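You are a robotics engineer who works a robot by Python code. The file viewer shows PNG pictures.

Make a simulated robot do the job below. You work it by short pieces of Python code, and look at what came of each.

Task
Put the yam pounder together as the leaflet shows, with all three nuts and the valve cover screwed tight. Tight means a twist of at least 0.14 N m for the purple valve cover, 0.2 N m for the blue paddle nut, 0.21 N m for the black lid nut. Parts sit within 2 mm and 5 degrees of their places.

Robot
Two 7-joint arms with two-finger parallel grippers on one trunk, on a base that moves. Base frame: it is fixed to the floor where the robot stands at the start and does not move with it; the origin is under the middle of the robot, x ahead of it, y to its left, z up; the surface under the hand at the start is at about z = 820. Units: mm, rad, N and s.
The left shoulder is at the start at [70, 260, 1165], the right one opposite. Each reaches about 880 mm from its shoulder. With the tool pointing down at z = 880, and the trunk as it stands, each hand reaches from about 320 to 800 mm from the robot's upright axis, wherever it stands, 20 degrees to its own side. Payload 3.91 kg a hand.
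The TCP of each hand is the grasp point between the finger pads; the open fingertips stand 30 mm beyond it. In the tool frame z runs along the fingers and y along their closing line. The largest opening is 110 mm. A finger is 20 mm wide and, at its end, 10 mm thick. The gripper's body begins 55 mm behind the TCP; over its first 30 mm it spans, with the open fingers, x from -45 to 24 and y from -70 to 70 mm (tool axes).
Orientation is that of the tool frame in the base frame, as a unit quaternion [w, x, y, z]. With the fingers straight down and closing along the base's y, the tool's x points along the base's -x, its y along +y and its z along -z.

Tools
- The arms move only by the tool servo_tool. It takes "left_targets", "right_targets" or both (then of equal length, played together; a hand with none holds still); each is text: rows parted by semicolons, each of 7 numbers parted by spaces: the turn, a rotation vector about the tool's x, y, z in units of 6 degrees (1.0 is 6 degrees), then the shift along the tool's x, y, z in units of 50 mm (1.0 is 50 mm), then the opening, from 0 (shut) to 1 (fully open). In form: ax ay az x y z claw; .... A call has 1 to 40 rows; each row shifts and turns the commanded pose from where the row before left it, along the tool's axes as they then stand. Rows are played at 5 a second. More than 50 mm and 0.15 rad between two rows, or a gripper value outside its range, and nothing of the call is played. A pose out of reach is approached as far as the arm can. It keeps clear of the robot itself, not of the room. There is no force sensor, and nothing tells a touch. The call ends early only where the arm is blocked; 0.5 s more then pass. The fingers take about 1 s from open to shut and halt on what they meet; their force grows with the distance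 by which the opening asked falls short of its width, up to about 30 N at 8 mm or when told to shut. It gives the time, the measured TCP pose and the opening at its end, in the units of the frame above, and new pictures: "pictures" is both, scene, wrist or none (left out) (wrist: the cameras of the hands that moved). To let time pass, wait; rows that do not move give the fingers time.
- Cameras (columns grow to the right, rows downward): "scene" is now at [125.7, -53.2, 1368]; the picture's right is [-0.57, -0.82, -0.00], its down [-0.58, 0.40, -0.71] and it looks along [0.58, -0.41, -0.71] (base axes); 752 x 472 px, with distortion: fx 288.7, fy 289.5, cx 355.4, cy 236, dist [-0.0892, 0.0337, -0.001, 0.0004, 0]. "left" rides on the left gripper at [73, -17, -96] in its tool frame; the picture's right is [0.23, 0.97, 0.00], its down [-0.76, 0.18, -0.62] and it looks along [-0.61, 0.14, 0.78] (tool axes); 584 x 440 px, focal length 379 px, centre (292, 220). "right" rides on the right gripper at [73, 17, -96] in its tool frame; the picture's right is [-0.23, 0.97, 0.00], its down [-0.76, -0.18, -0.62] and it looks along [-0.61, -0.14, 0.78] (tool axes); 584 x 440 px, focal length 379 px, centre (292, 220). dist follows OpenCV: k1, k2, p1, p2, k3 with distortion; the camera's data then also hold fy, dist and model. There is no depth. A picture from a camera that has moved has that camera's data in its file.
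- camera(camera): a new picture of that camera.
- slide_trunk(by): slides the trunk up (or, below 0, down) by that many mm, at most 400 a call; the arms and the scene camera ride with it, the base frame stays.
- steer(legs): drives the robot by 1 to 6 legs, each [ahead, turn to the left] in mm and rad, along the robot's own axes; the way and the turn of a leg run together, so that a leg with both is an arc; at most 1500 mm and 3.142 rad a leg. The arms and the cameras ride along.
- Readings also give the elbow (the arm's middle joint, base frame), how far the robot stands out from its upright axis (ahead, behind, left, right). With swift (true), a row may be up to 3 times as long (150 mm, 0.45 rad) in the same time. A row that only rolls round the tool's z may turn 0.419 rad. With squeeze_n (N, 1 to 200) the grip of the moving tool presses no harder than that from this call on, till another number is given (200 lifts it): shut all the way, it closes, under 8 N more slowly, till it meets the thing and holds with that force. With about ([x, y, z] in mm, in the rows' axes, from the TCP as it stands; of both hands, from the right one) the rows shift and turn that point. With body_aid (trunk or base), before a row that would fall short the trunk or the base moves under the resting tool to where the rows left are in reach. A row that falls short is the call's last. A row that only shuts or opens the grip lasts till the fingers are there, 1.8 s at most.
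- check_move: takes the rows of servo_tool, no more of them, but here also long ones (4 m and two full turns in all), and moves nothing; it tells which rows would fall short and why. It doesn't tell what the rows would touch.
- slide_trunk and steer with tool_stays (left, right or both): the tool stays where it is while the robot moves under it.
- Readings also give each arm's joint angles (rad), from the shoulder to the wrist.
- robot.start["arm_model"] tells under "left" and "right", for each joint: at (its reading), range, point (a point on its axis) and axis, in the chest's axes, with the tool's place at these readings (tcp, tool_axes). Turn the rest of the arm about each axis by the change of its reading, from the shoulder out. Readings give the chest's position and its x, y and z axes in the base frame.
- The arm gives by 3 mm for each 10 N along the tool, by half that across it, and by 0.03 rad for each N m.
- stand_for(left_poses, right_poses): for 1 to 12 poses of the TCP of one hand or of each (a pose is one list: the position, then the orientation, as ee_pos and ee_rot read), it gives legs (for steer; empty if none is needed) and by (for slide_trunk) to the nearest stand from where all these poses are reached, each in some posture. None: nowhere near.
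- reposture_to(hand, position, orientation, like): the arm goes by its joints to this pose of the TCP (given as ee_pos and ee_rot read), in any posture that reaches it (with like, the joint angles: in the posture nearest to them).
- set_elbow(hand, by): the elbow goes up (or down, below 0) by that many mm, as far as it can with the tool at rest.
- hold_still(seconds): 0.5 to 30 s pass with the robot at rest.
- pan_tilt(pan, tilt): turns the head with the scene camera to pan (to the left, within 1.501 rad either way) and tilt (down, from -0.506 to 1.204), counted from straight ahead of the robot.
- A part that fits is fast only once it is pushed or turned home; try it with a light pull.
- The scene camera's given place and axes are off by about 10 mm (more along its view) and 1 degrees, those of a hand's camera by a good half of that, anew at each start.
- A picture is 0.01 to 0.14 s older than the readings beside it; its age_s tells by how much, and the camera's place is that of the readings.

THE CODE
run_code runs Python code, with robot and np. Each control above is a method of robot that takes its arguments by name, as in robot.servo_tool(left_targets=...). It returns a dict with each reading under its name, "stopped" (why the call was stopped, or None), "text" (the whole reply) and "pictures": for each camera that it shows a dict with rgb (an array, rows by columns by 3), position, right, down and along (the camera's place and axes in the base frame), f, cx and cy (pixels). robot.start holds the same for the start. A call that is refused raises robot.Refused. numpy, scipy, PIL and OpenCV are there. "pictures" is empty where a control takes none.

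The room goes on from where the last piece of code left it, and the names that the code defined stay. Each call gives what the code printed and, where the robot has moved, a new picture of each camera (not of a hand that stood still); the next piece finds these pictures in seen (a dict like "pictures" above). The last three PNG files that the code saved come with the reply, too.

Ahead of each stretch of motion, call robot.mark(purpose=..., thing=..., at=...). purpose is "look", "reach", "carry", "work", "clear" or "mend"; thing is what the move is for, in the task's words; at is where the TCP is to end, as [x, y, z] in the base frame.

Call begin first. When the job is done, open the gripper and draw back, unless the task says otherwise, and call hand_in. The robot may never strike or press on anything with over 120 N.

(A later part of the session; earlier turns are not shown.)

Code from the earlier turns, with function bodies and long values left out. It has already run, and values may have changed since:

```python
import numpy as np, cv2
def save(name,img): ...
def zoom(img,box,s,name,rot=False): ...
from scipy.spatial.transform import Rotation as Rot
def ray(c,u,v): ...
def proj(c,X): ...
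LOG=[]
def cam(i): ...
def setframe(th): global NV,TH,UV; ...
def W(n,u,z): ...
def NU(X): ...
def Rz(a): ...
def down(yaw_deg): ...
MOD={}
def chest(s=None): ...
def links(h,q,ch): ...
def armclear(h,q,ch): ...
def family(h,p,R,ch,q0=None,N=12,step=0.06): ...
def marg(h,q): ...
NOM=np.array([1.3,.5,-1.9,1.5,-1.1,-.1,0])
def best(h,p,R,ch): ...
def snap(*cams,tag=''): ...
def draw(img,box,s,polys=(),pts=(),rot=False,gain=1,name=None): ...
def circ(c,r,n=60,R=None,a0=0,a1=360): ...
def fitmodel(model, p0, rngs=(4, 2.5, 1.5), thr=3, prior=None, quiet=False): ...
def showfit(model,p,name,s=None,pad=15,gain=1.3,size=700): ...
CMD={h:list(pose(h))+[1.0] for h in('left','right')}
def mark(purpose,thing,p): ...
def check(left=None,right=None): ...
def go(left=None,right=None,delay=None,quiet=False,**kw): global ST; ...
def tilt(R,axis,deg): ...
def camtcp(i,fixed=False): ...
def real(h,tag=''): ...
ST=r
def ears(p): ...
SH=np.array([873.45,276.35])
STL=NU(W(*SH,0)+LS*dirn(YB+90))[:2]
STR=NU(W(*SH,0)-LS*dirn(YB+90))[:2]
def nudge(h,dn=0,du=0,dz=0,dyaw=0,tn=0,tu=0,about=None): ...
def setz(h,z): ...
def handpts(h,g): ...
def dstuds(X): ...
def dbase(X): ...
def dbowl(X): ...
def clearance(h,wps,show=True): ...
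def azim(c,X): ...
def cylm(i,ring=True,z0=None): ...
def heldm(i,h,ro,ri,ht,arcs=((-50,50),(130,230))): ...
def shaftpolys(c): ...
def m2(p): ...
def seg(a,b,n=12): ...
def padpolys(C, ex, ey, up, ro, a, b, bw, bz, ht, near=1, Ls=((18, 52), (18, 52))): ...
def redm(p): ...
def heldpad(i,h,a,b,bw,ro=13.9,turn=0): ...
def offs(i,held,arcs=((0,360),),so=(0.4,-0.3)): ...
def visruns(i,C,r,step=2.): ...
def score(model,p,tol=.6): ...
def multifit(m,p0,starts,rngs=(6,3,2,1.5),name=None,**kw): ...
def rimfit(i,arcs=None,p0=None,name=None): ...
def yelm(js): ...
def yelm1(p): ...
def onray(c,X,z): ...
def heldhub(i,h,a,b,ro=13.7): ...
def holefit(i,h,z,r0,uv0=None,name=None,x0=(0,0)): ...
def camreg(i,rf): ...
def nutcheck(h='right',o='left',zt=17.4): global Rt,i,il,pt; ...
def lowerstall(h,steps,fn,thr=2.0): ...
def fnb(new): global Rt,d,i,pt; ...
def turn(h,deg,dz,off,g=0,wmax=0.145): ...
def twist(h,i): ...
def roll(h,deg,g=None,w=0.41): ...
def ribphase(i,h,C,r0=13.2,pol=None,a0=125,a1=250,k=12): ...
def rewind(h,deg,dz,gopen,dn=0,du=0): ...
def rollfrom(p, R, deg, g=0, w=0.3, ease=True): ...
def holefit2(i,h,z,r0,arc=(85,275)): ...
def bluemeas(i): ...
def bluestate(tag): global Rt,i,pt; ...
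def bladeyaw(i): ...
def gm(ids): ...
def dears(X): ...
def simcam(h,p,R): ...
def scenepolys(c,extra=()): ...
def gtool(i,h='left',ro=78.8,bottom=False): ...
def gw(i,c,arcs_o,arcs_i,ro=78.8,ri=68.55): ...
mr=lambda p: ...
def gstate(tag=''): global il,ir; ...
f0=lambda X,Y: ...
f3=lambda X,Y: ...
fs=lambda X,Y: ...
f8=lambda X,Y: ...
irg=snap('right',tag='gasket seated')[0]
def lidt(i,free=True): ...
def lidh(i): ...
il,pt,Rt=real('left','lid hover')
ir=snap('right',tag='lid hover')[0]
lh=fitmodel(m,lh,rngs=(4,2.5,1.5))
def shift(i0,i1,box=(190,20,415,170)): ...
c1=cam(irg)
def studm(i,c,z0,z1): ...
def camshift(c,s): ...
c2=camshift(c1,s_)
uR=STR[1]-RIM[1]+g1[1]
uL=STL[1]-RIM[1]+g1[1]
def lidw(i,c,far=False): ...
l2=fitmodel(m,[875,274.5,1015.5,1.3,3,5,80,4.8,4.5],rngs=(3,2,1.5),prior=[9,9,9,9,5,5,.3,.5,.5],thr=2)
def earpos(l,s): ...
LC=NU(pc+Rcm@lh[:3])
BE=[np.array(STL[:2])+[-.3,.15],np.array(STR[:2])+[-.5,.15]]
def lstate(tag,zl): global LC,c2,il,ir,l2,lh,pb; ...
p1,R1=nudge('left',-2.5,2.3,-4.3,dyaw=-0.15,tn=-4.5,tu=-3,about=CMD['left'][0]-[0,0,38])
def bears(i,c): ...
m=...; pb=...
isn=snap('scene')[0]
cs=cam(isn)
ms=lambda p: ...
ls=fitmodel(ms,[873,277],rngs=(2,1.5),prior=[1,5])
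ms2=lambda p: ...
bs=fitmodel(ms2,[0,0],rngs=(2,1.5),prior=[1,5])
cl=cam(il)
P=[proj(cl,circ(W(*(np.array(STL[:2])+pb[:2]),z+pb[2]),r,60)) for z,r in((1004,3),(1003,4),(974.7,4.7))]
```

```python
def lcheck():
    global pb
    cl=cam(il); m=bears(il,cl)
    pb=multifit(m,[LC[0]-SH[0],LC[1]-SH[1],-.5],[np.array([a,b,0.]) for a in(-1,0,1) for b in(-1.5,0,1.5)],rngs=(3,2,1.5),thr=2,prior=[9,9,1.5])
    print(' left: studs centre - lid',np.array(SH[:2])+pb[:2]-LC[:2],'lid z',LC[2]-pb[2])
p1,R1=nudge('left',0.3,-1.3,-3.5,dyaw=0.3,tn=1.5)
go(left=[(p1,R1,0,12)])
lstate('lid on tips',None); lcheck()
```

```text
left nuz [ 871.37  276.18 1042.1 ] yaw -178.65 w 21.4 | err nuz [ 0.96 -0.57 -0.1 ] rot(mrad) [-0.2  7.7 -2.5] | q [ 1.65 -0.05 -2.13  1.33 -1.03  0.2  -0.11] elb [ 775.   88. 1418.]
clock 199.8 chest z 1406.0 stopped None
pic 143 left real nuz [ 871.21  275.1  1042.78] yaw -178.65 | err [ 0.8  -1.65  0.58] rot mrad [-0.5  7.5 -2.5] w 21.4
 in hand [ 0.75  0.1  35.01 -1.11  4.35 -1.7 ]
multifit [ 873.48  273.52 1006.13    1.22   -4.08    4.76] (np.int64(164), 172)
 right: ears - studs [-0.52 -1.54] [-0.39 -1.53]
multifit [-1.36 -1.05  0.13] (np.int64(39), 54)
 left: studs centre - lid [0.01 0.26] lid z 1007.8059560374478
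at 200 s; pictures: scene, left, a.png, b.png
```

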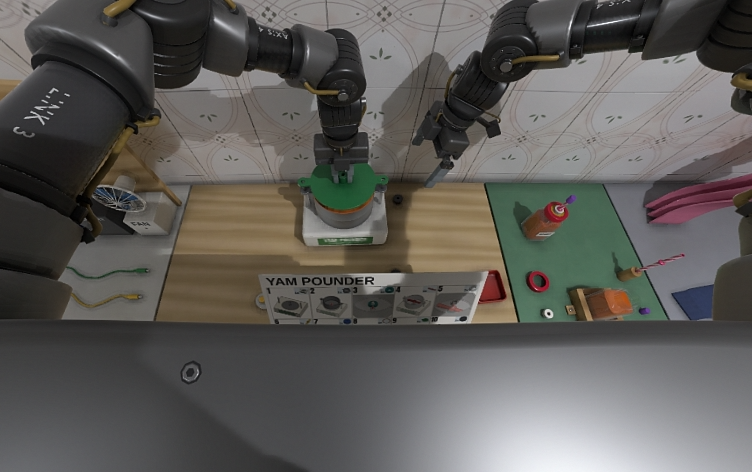

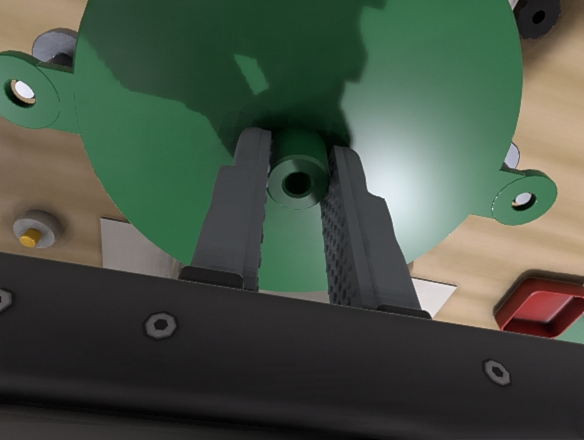

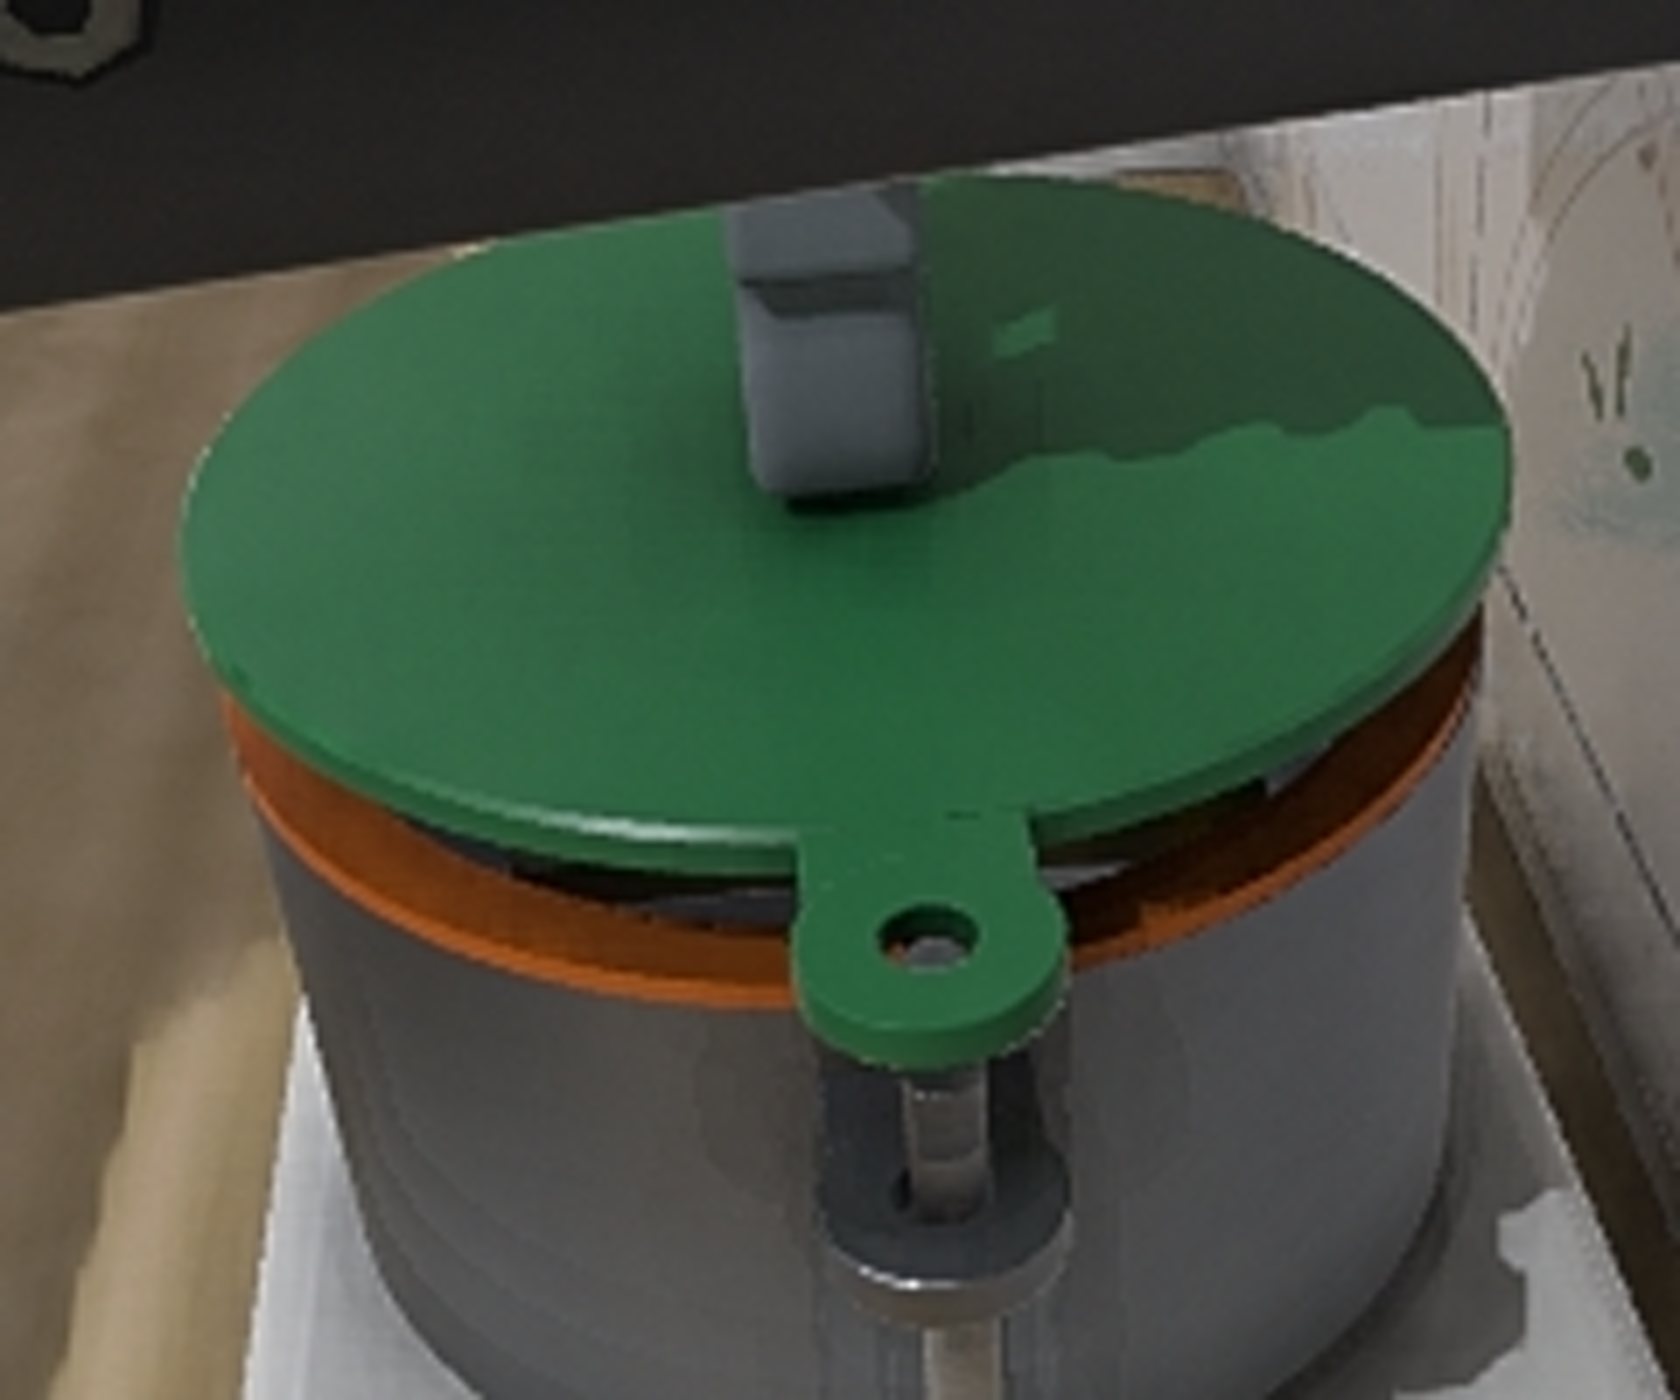

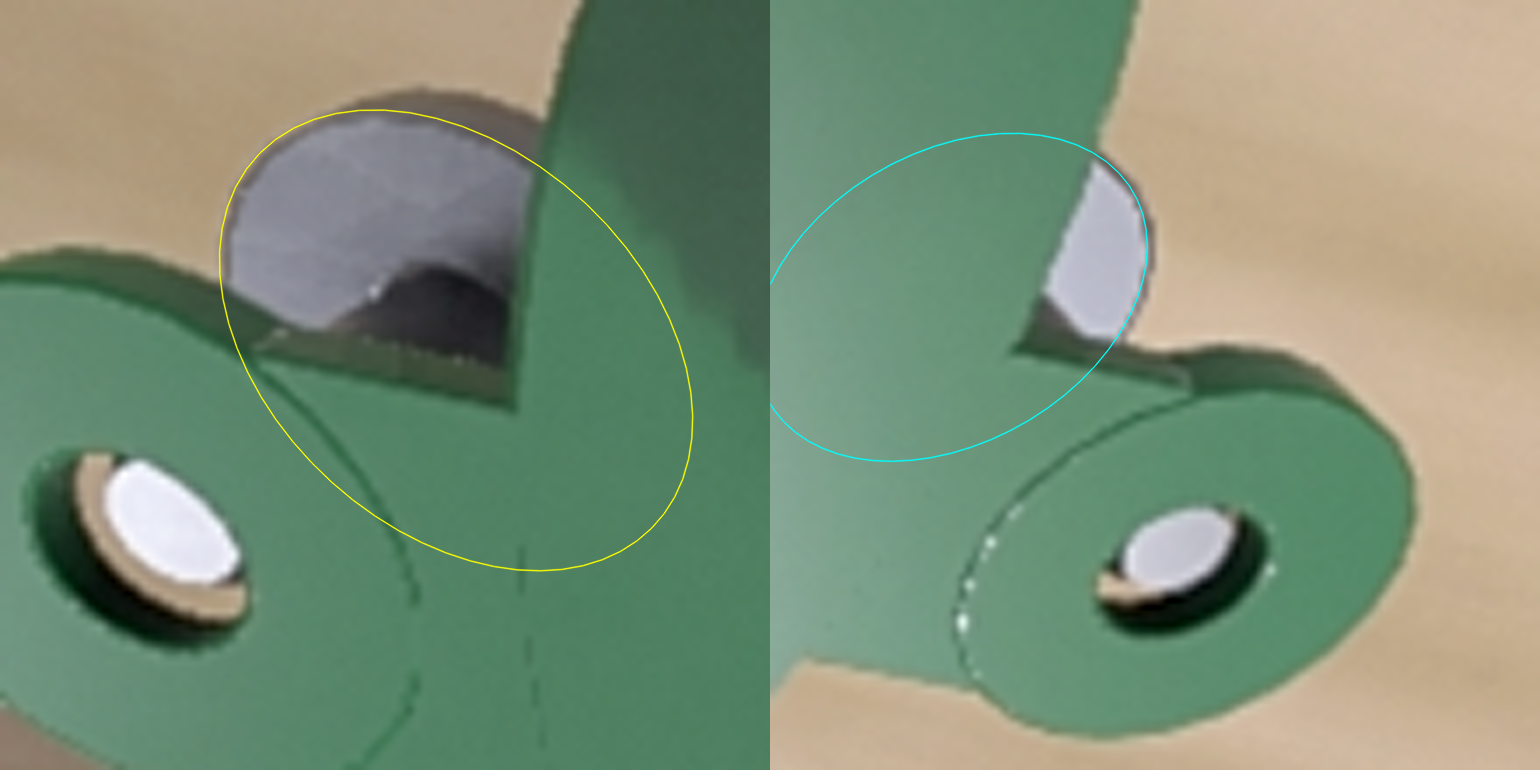

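```python
p1,R1=nudge('left',0.1,0.3,-18.0)
mark('carry','green lid',p1)
go(left=[(p1,R1,0,18)])
il,pt,Rt=real('left','lid down'); ir=snap('right',tag='lid down')[0]
lh=fitmodel(lambda p:[x for k,x in enumerate(lidh(il)(p)) if k not in(4,6)],lh,rngs=(4,2.5,1.5)); print('lid top z',NU(pt+Rt@lh[:3]))
zoom(LOG[ir]['rgb'],(200,130,440,330),7,'a.png',rot=True)
```

```text
left nuz [ 872.34  276.78 1025.9 ] yaw -178.42 w 21.4 | err nuz [ 1.82 -0.27  1.7 ] rot(mrad) [0.7 1.4 1.4] | q [ 1.61 -0.06 -2.15  1.3  -1.02  0.19 -0.13] elb [ 775.   88. 1406.]
clock 201.3 chest z 1406.1 stopped None
pic 145 left real nuz [ 871.4   276.6  1025.33] yaw -178.53 | err [ 0.89 -0.45  1.13] rot mrad [ 1.3  3.1 -0.5] w 21.4
fit [ 1.51 -0.01 34.39 -9.04  3.15  7.39] n 109 med 0.15 sd [0.03 0.02 0.03 0.71 0.57 0.93]
lid top z [872.91 276.61 990.94]
at 201 s; pictures: scene, left, a.png
```

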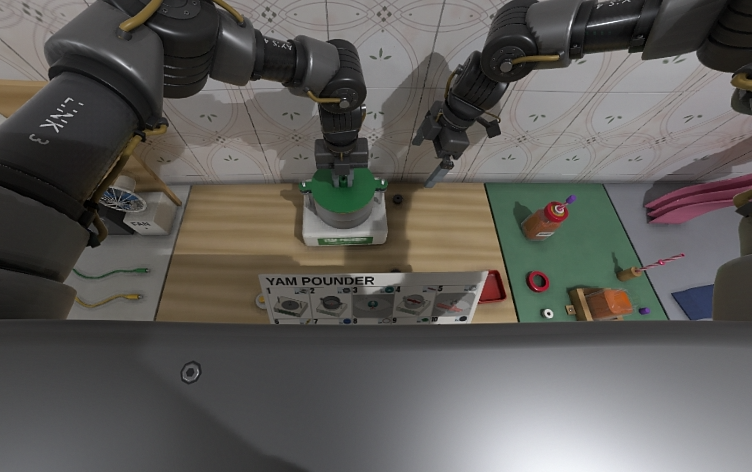

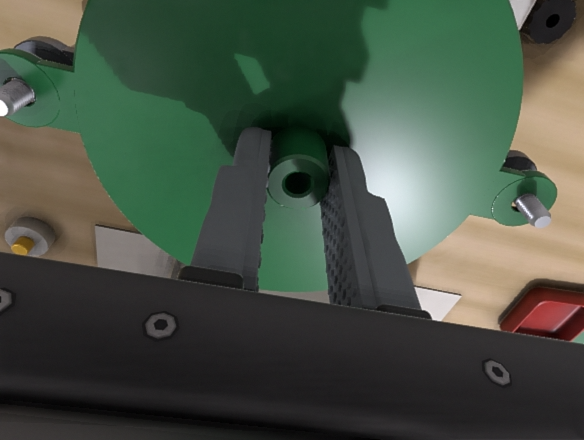

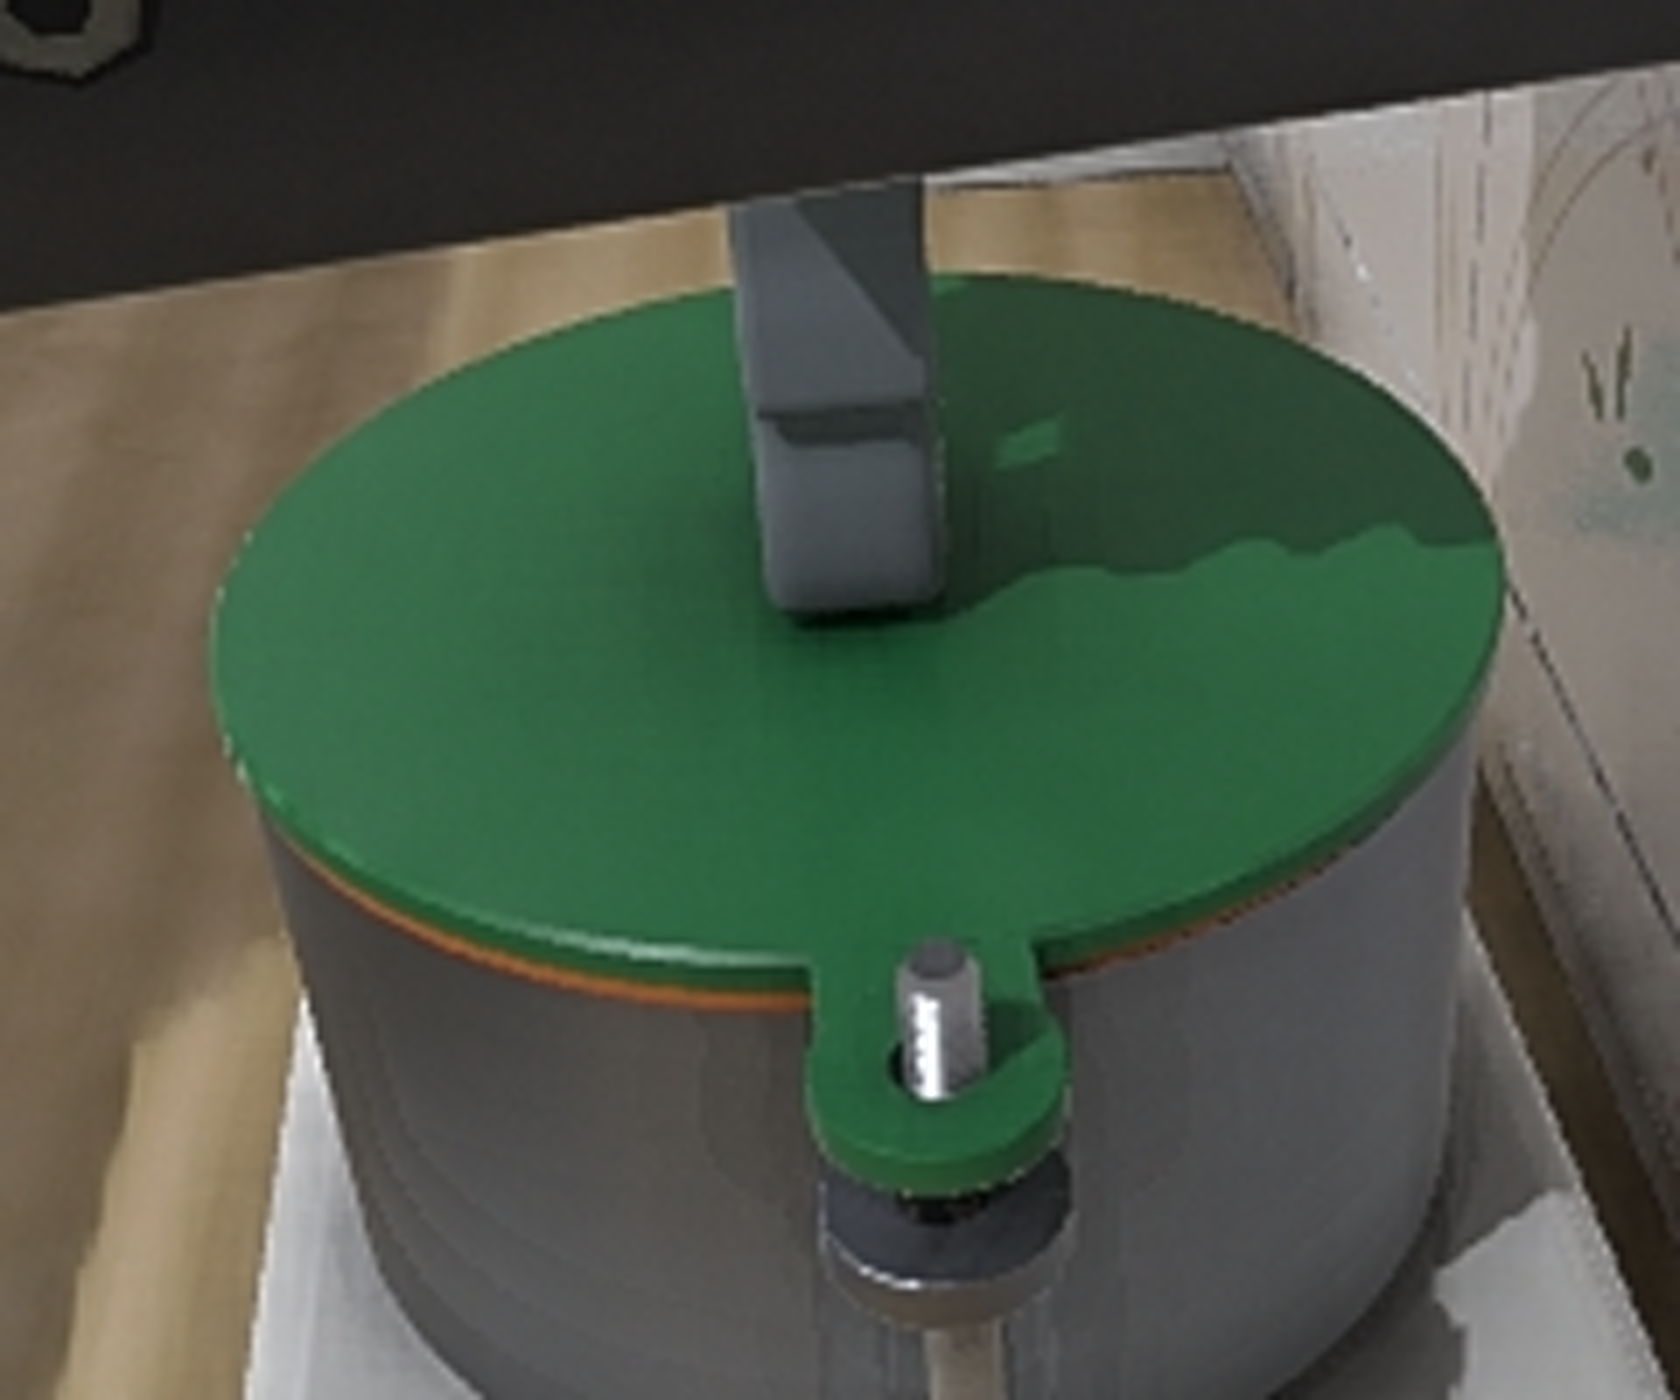

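```python
ch=chest()
def fam(h,p,R):
    out=[]
    for j7 in(-2,0,2):
        q0=NOM.copy(); q0[6]=j7; out+=family(h,p,R,ch,q0)
    out=[q for q in out if q[2]<-1.2]
    if not out: return None
    q=max(out,key=lambda q:marg(h,q)); return round(marg(h,q),2),round(armclear(h,q,ch)),q,NU(links(h,q,ch)[3]).round()
print(MOD['left']['rng'].T, MOD['right']['rng'].T)
for h,nm,p,yaws in(('right','R stud',W(*STR[:2],1030),(90,180)),('right','L stud',W(*STL[:2],1030),(90,180,270)),('left','L stud',W(*STL[:2],1030),(-90,-180)),('left','nut2',W(694,413.5,853),(-180,-90,-270)),('right','nut2',W(694,413.5,853),(90,180)),('right','nut1',W(933.7,440,853),(0,5,90))):
    for y in yaws: print(h,nm,y,fam(h,p,down(y)))
print(ST['right_joint angles'],NU(ST['right_elbow']))
for y in(0,4):
    wr=[(W(925,450,1060),down(y+10),0.6,200),(W(933.7,440,1000),down(y),0.45,200),(W(933.7,440,853),down(y),0.4,120)]
    clearance('right',wr); print(check(right=wr))
```

```text
[[-1.15 -0.4  -2.57  0.03 -1.47 -2.01 -3.  ]
 [ 2.97  2.57  2.57  2.51  1.47  2.01  3.  ]] [[-1.15 -0.4  -2.57  0.03 -1.47 -2.01 -3.  ]
 [ 2.97  2.57  2.57  2.51  1.47  2.01  3.  ]]
right R stud 90 (np.float64(0.43), 279, array([ 1.62,  0.04, -2.13,  1.36, -1.03,  0.16,  1.33]), array([ 768.,  553., 1409.]))
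right R stud 180 (np.float64(0.43), 279, array([ 1.62,  0.04, -2.13,  1.36, -1.04,  0.16, -0.24]), array([ 768.,  553., 1408.]))
right L stud 90 None
right L stud 180 None
right L stud 270 None
left L stud -90 (np.float64(0.44), 275, array([ 1.63,  0.19, -2.13,  1.5 , -1.03,  0.1 ,  1.34]), array([ 776.,   -3., 1413.]))
left L stud -180 (np.float64(0.43), 275, array([ 1.63,  0.19, -2.13,  1.5 , -1.03,  0.1 , -0.23]), array([ 776.,   -3., 1413.]))
left nut2 -180 (np.float64(0.11), 56, array([ 0.69, -0.3 , -1.21,  0.89, -1.33, -1.01, -0.67]), array([ 629.,  177., 1141.]))
left nut2 -90 (np.float64(0.11), 57, array([ 0.7 , -0.3 , -1.22,  0.89, -1.33, -1.  ,  0.91]), array([ 630.,  177., 1141.]))
left nut2 -270 (np.float64(0.11), 55, array([ 0.69, -0.3 , -1.2 ,  0.89, -1.33, -1.02, -2.25]), array([ 629.,  177., 1140.]))
right nut2 90 (np.float64(0.47), 98, array([ 1.15,  0.21, -2.09,  1.67, -0.99, -0.46,  1.4 ]), array([ 724.,  616., 1240.]))
right nut2 180 (np.float64(0.47), 98, array([ 1.16,  0.21, -2.1 ,  1.67, -0.99, -0.46, -0.16]), array([ 725.,  615., 1241.]))
right nut1 0 (np.float64(0.19), 176, array([ 1.14, -0.17, -2.38,  0.3 , -0.87,  0.48,  2.38]), array([ 716.,  477., 1231.]))
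right nut1 5 (np.float64(0.19), 176, array([ 1.14, -0.17, -2.38,  0.3 , -0.87,  0.48,  2.29]), array([ 716.,  477., 1231.]))
right nut1 90 (np.float64(0.19), 176, array([ 1.14, -0.17, -2.38,  0.29, -0.87,  0.48,  0.8 ]), array([ 715.,  476., 1230.]))
[1.759, 0.435, -2.142, 1.639, -0.822, 0.234, 1.101] [ 737.88  695.4  1455.7 ]
right 20 rows; clear: leaflet 188 arm 128 wall 25 studs 14 base 7 bowl 19 table 4 | joints 0.19 j7 0.48 ok 1 end q [ 1.14 -0.17 -2.38  0.3  -0.87  0.48  2.38]
every row is in reach
right 20 rows; clear: leaflet 190 arm 129 wall 22 studs 18 base 6 bowl 19 table 4 | joints 0.19 j7 0.55 ok 1 end q [ 1.14 -0.17 -2.38  0.3  -0.87  0.48  2.31]
every row is in reach
at 201 s; pictures: scene
```

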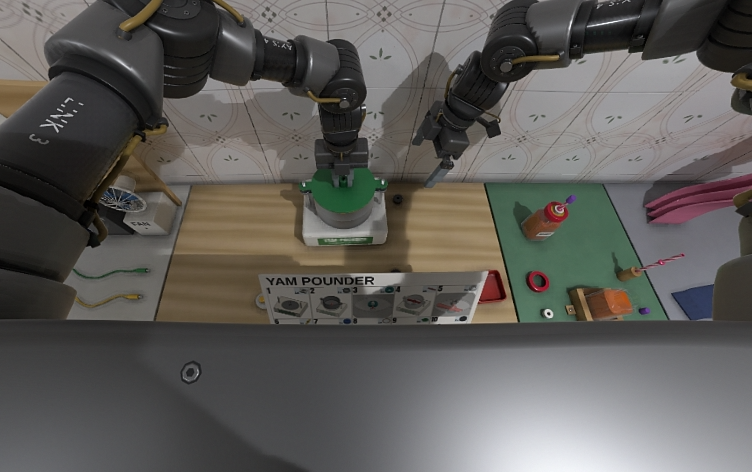

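```python
def allfam(h,p,R,ch):
    out=family(h,p,R,ch,N=30); return out
for h,p,R in(('right',W(*STL[:2],1030),down(180)),('left',W(694,413.5,853),down(-180))):
    F=allfam(h,p,R,ch); print(h,len(F))
    F=sorted(F,key=lambda q:q[2])
    for q in F[::max(1,len(F)//14)]: print('  ',round(marg(h,q),2),round(armclear(h,q,ch)),q,NU(links(h,q,ch)[3]).round())
print(check(right=[(W(875,374,1090),down(150)),(W(*STL[:2],1090),down(180)),(W(*STL[:2],1030),down(180)),(W(*STL[:2],1020),down(180))]))
qq=lambda R:(lambda q:[q[3],q[0],q[1],q[2]])(Rot.from_matrix(R).as_quat())
print(robot.stand_for(right_poses=[[float(v) for v in list(W(*STL[:2],1025))+qq(down(y))] for y in(30,120,210,300)])['text'])
print(NU(links('right',np.array(ST['right_joint angles']),ch)[1]),NU(links('left',np.array(ST['left_joint angles']),ch)[1]))
```

```text
right 0
left 81
   0.04 97 [ 1.03 -0.36 -1.97  0.99 -1.14 -0.32 -0.17] [ 684.  202. 1219.]
   0.07 98 [ 0.95 -0.33 -1.78  0.95 -1.22 -0.48 -0.29] [ 674.  192. 1198.]
   0.09 98 [ 0.86 -0.31 -1.59  0.92 -1.27 -0.64 -0.41] [ 662.  185. 1178.]
   0.1 81 [ 0.78 -0.3  -1.41  0.9  -1.31 -0.82 -0.54] [ 647.  180. 1159.]
   0.11 57 [ 0.7  -0.3  -1.22  0.89 -1.33 -1.   -0.66] [ 630.  177. 1141.]
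   0.1 35 [ 0.61 -0.3  -1.04  0.9  -1.31 -1.17 -0.81] [ 611.  176. 1125.]
   0.03 1 [ 0.25 -0.37 -0.94  1.12  0.77 -1.56 -2.9 ] [ 496.  198. 1078.]
   0.06 4 [ 0.24 -0.34 -0.94  1.16  0.55 -1.58 -2.7 ] [ 498.  185. 1072.]
   0.09 3 [ 0.24 -0.32 -0.91  1.19  0.37 -1.59 -2.54] [ 499.  178. 1069.]
   0.1 2 [ 0.24 -0.3  -0.89  1.21  0.19 -1.59 -2.39] [ 500.  172. 1067.]
   0.11 5 [ 0.25 -0.29 -0.85  1.21  0.01 -1.59 -2.24] [ 503.  169. 1067.]
   0.1 5 [ 0.47 -0.31 -0.82  0.97 -1.18 -1.41 -1.09] [ 576.  174. 1101.]
   0.11 6 [ 0.27 -0.29 -0.79  1.2  -0.31 -1.59 -1.98] [ 511.  167. 1068.]
   0.11 2 [ 0.28 -0.29 -0.77  1.18 -0.45 -1.58 -1.86] [ 516.  167. 1070.]
   0.09 2 [ 0.4  -0.31 -0.75  1.04 -1.02 -1.5  -1.3 ] [ 555.  172. 1089.]
   0.1 5 [ 0.32 -0.3  -0.74  1.13 -0.71 -1.56 -1.63] [ 529.  169. 1076.]
   0.1 2 [ 0.35 -0.3  -0.73  1.1  -0.83 -1.55 -1.51] [ 538.  170. 1080.]
right hand would fall short: row 2, 3, 4 (row 2: the arm would meet the other arm; short by 199.0 mm and 0.524 rad; no clear posture reaches the last pose from here; it does with the base 200.0 mm ahead and 0.0 to the left; with body_aid the robot looks for a place from which the rows are in reach)
legs: [[0.0, -1.571], [-75.0, 0.0], [0.0, 1.833]]
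by: 0.0
[ 388.16  554.94 1406.09] [ 398.52   34.75 1406.18]
at 201 s; pictures: scene
```

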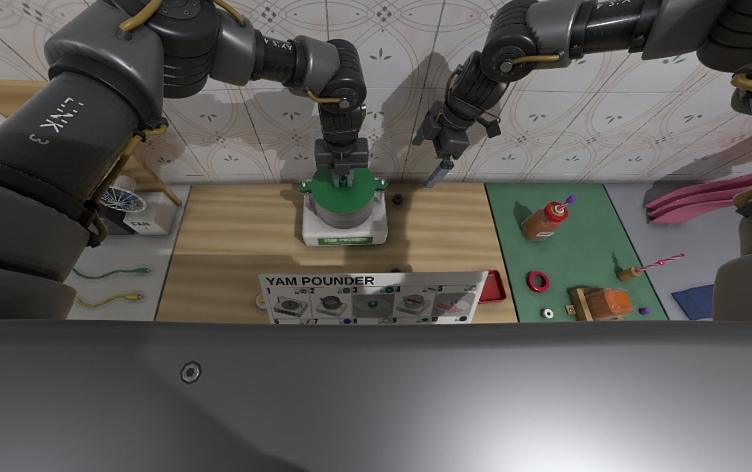

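```python
def chturn(ch,a,dz=0):
    c,Rch=ch; ax=np.array(list(ST['robot x, y, heading'][:2])+[0]); Q=Rz(a); return ax+Q@(c-ax)+[0,0,dz],Q@Rch
for a in(-0.1,-0.17,-0.25):
    c_=chturn(ch,a); F=sorted(family('left',W(694,413.5,853),down(-180),c_,np.array([1.03,-0.3,-1.97,1,-1.14,-0.32,-0.17])),key=lambda q:q[2]); print(a)
    F=[q for q in F if q[2]<-1.0]
    for q in F[::max(1,len(F)//6)]: print('  ',round(marg('left',q),2),round(armclear('left',q,c_)),q,NU(links('left',q,c_)[3]).round())
ims=[]
for p,R in((W(850,120,1130),tilt(down(-97),NV,-20)),(W(880,140,1130),tilt(down(-125),NV,-20)),(W(850,140,1120),tilt(down(-140),NV,-20)),(W(880,130,1120),tilt(down(-115),NV,-15))):
    c=simcam('left',p,R); print(NU(c['position']).round(),NU(c['along']).round(2),best('left',p,R,ch))
    ims.append(draw(LOG[122]['rgb'],(0,0,584,440),1,[proj(c,X) for X in(circ(W(873,276.3,991.5),80),circ(W(*STR[:2],992),13),circ(W(*STR[:2],1025),14),circ(W(*STL[:2],1003),4),circ(W(694,413.5,835),14),circ(W(933.7,440,835),14))]))
save('a.png',np.vstack([np.hstack(ims[:2]),np.hstack(ims[2:])]))
a=draw(LOG[125]['rgb'],(120,0,330,300),4,[],gain=1.8); b=draw(LOG[126]['rgb'],(120,0,330,300),4,[],gain=1.8); save('b.png',np.hstack([a,b]))
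```

```text
-0.1
   0.03 90 [ 1.24 -0.38 -2.36  1.21 -0.86 -0.08  0.23] [ 721.  240. 1274.]
   0.1 95 [ 1.15 -0.3  -2.15  1.17 -1.02 -0.21  0.08] [ 720.  218. 1245.]
   0.15 98 [ 1.04 -0.25 -1.93  1.12 -1.15 -0.37 -0.07] [ 712.  200. 1215.]
   0.19 98 [ 0.93 -0.21 -1.7   1.08 -1.26 -0.55 -0.21] [ 698.  187. 1186.]
   0.12 98 [ 0.82 -0.2  -1.47  1.04 -1.34 -0.75 -0.34] [ 679.  179. 1159.]
   0.07 68 [ 0.71 -0.2  -1.25  1.01 -1.4  -0.95 -0.48] [ 656.  175. 1136.]
   0.04 36 [ 0.61 -0.21 -1.02  1.   -1.42 -1.16 -0.63] [ 631.  175. 1116.]
-0.17
   0.02 88 [ 1.33 -0.38 -2.51  1.32 -0.7  -0.03  0.42] [ 734.  268. 1299.]
   0.1 92 [ 1.26 -0.3  -2.34  1.29 -0.85 -0.12  0.29] [ 741.  245. 1275.]
   0.16 95 [ 1.17 -0.24 -2.16  1.26 -0.99 -0.23  0.16] [ 741.  225. 1249.]
   0.22 97 [ 1.08 -0.18 -1.98  1.22 -1.11 -0.35  0.04] [ 735.  207. 1223.]
   0.25 98 [ 0.99 -0.15 -1.79  1.18 -1.22 -0.48 -0.07] [ 724.  193. 1196.]
   0.15 98 [ 0.89 -0.13 -1.6   1.15 -1.31 -0.63 -0.18] [ 709.  183. 1171.]
   0.08 98 [ 0.79 -0.12 -1.41  1.12 -1.39 -0.79 -0.28] [ 691.  177. 1149.]
-0.25
   0.03 90 [ 1.35 -0.32 -2.54  1.41 -0.66 -0.08  0.5 ] [ 752.  283. 1305.]
   0.17 93 [ 1.28 -0.23 -2.36  1.38 -0.82 -0.15  0.37] [ 761.  258. 1281.]
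   0.24 96 [ 1.2  -0.16 -2.18  1.35 -0.96 -0.25  0.25] [ 763.  234. 1254.]
   0.3 98 [ 1.1  -0.11 -2.    1.32 -1.09 -0.36  0.14] [ 758.  214. 1226.]
   0.25 98 [ 1.   -0.07 -1.81  1.29 -1.21 -0.49  0.03] [ 747.  198. 1198.]
   0.15 98 [ 0.9  -0.04 -1.62  1.25 -1.32 -0.63 -0.07] [ 732.  185. 1171.]
   0.06 98 [ 0.8  -0.04 -1.42  1.22 -1.41 -0.78 -0.17] [ 712.  178. 1147.]
[ 841.   23. 1194.] [ 0.07  0.85 -0.52] (np.float64(0.56), 300, array([ 1.76,  0.63, -1.99,  1.83, -0.91,  0.19,  1.12]), array([ 722., -158., 1455.]))
[ 905.   46. 1195.] [-0.23  0.81 -0.54] (np.float64(0.56), 322, array([ 1.75,  0.54, -1.98,  1.69, -0.91,  0.25,  0.6 ]), array([ 738., -129., 1453.]))
[ 891.   54. 1188.] [-0.37  0.74 -0.56] (np.float64(0.58), 291, array([ 1.74,  0.58, -1.99,  1.81, -0.89,  0.17,  0.4 ]), array([ 732., -142., 1449.]))
[ 893.   39. 1192.] [-0.13  0.79 -0.6 ] (np.float64(0.52), 318, array([ 1.77,  0.5 , -2.04,  1.68, -0.93,  0.23,  0.79]), array([ 743., -116., 1461.]))
at 201 s; pictures: a.png, b.png
```

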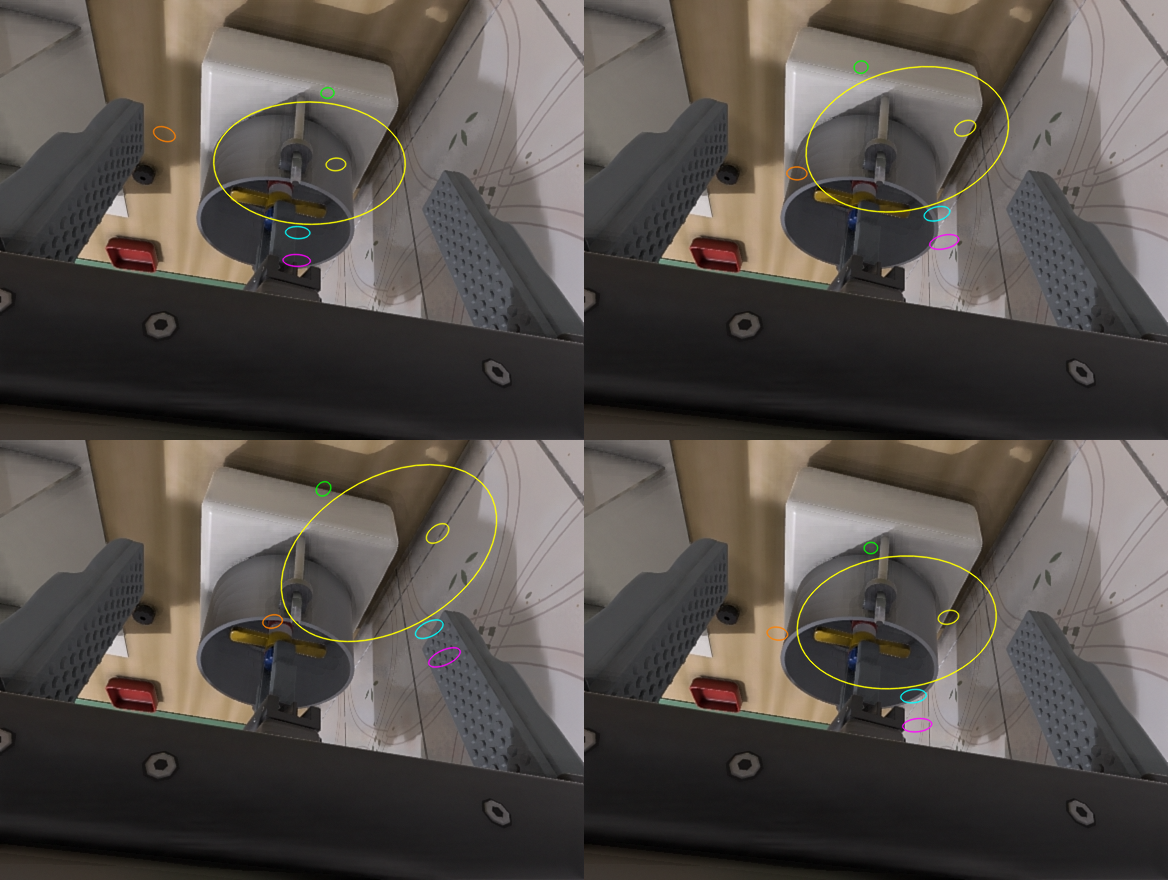

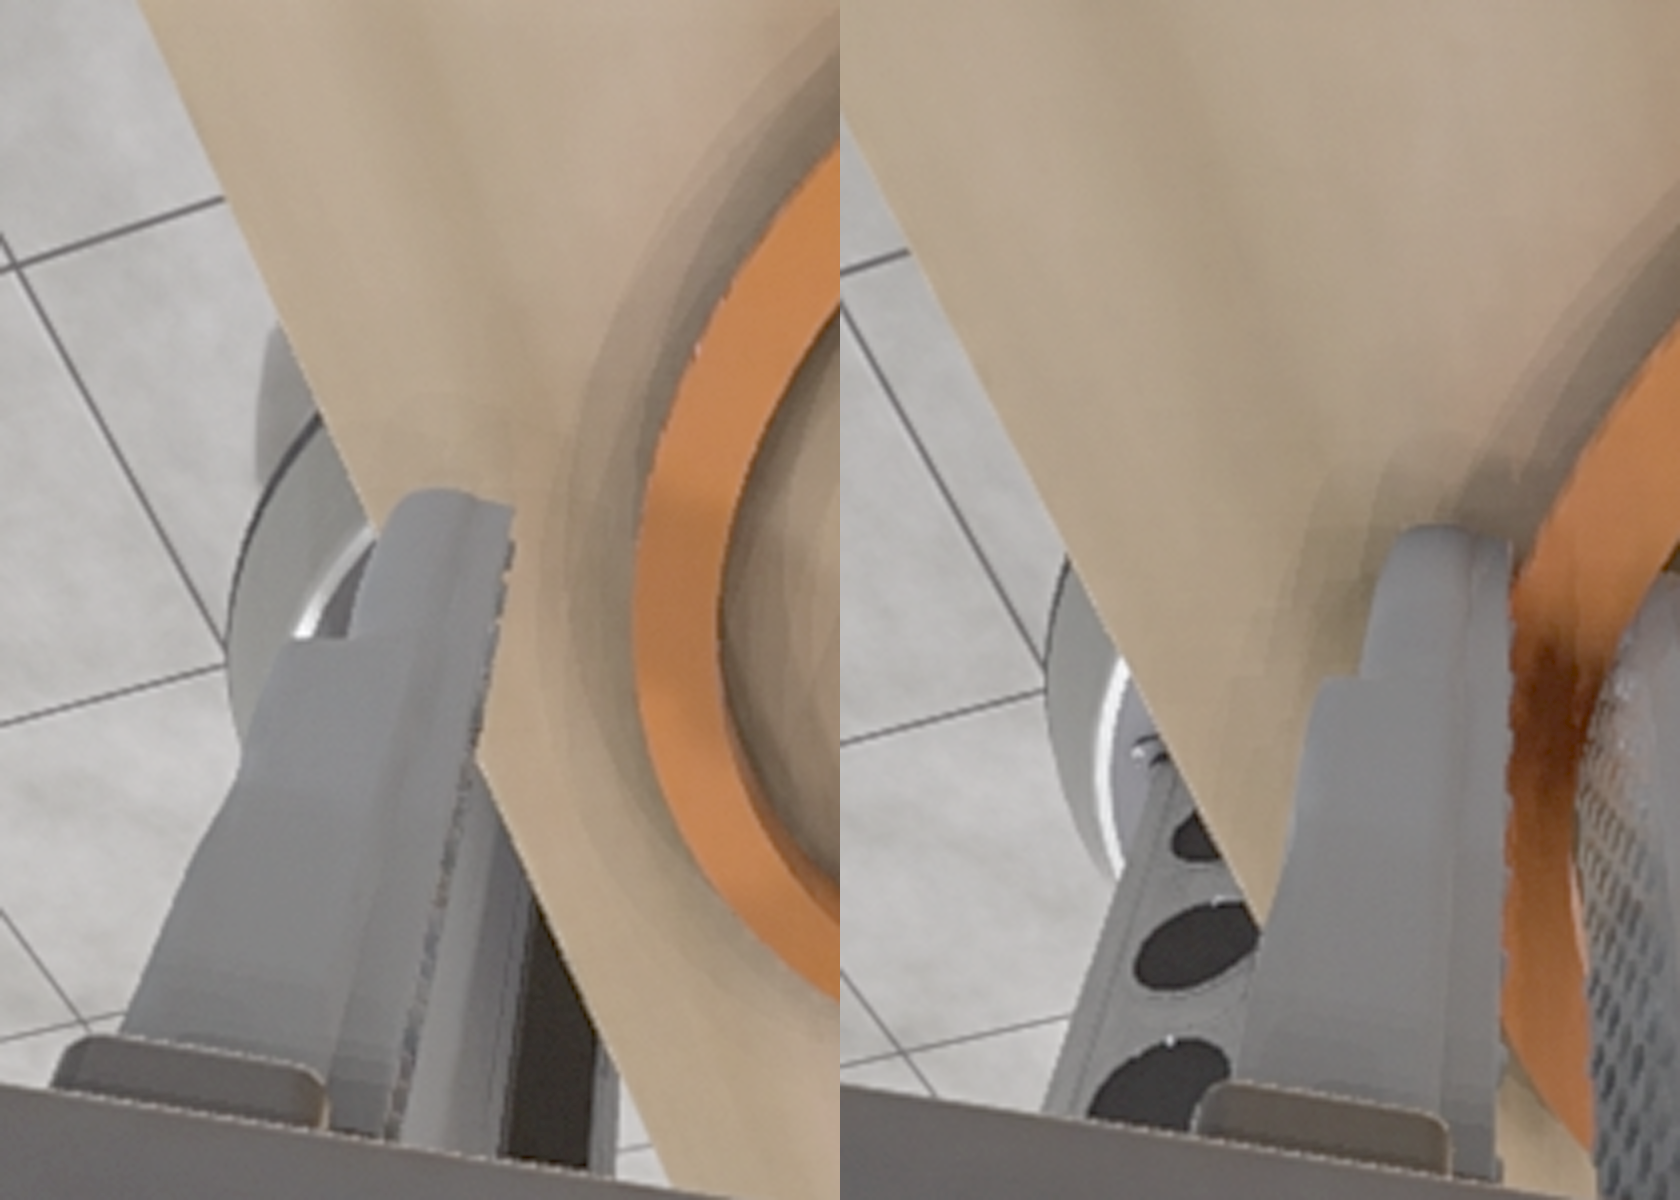

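```python
PLW=W(880,135,1130); RLW=tilt(down(-125),NV,-20)
wl=[(None,None,0.36),(setz('left',1062),None,0.4,130),(PLW,RLW,1.0,190)]
clearance('left',wl); print(check(left=wl))
mark('clear','green lid',PLW)
go(left=wl)
ilw,pt,Rt=real('left','left wait'); irw=snap('right',tag='lid seated')[0]
zoom(LOG[irw]['rgb'],(200,130,440,330),6,'a.png',rot=True)
for yaw in range(0,13,2):
    R=down(yaw); o=[]
    for z in range(853,1100,5):
        H=W(933.7,440,z)+handpts('right',.42)@R.T
        o.append([1011-(H@NV).max(),dstuds(H),dears(H),dbase(H),dbowl(H)])
    print(yaw,np.min(o,0).round())
o_,d_=ray(cam(125),272.5,275); print([NU(o_+d_*(uu-o_@UV)/(d_@UV)).round() for uu in(295,350,400)])
```

```text
left 10 rows; clear: leaflet 204 arm 225 wall 23 studs 47 base 94 bowl 43 table 175 | joints 0.34 j7 2.45 ok 1 end q [ 1.68  0.57 -1.86  1.68 -1.01  0.21  0.55]
every row is in reach
left nuz [ 880.16  134.53 1129.7 ] yaw -126.83 w 109.7 | err nuz [ 0.16 -0.47 -0.3 ] rot(mrad) [-2.1 -1.4 -2.4] | q [ 1.7   0.57 -1.86  1.68 -1.01  0.23  0.56] elb [ 732. -138. 1436.]
clock 204.4 chest z 1400.6 stopped None
pic 147 left real nuz [ 879.72  134.91 1130.24] yaw -126.89 | err [-0.28 -0.09  0.24] rot mrad [-1.5 -0.6 -3.3] w 109.7
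0 [31. 14.  5.  7. 19.]
2 [30. 16.  7.  7. 19.]
4 [27. 18.  9.  6. 19.]
6 [25. 20. 11.  6. 20.]
8 [23. 19. 10.  6. 20.]
10 [20. 16.  7.  5. 21.]
12 [18. 14.  5.  5. 22.]
[array([291., 295., 490.]), array([271., 350., 434.]), array([252., 400., 384.])]
at 204 s; pictures: scene, left, a.png
```

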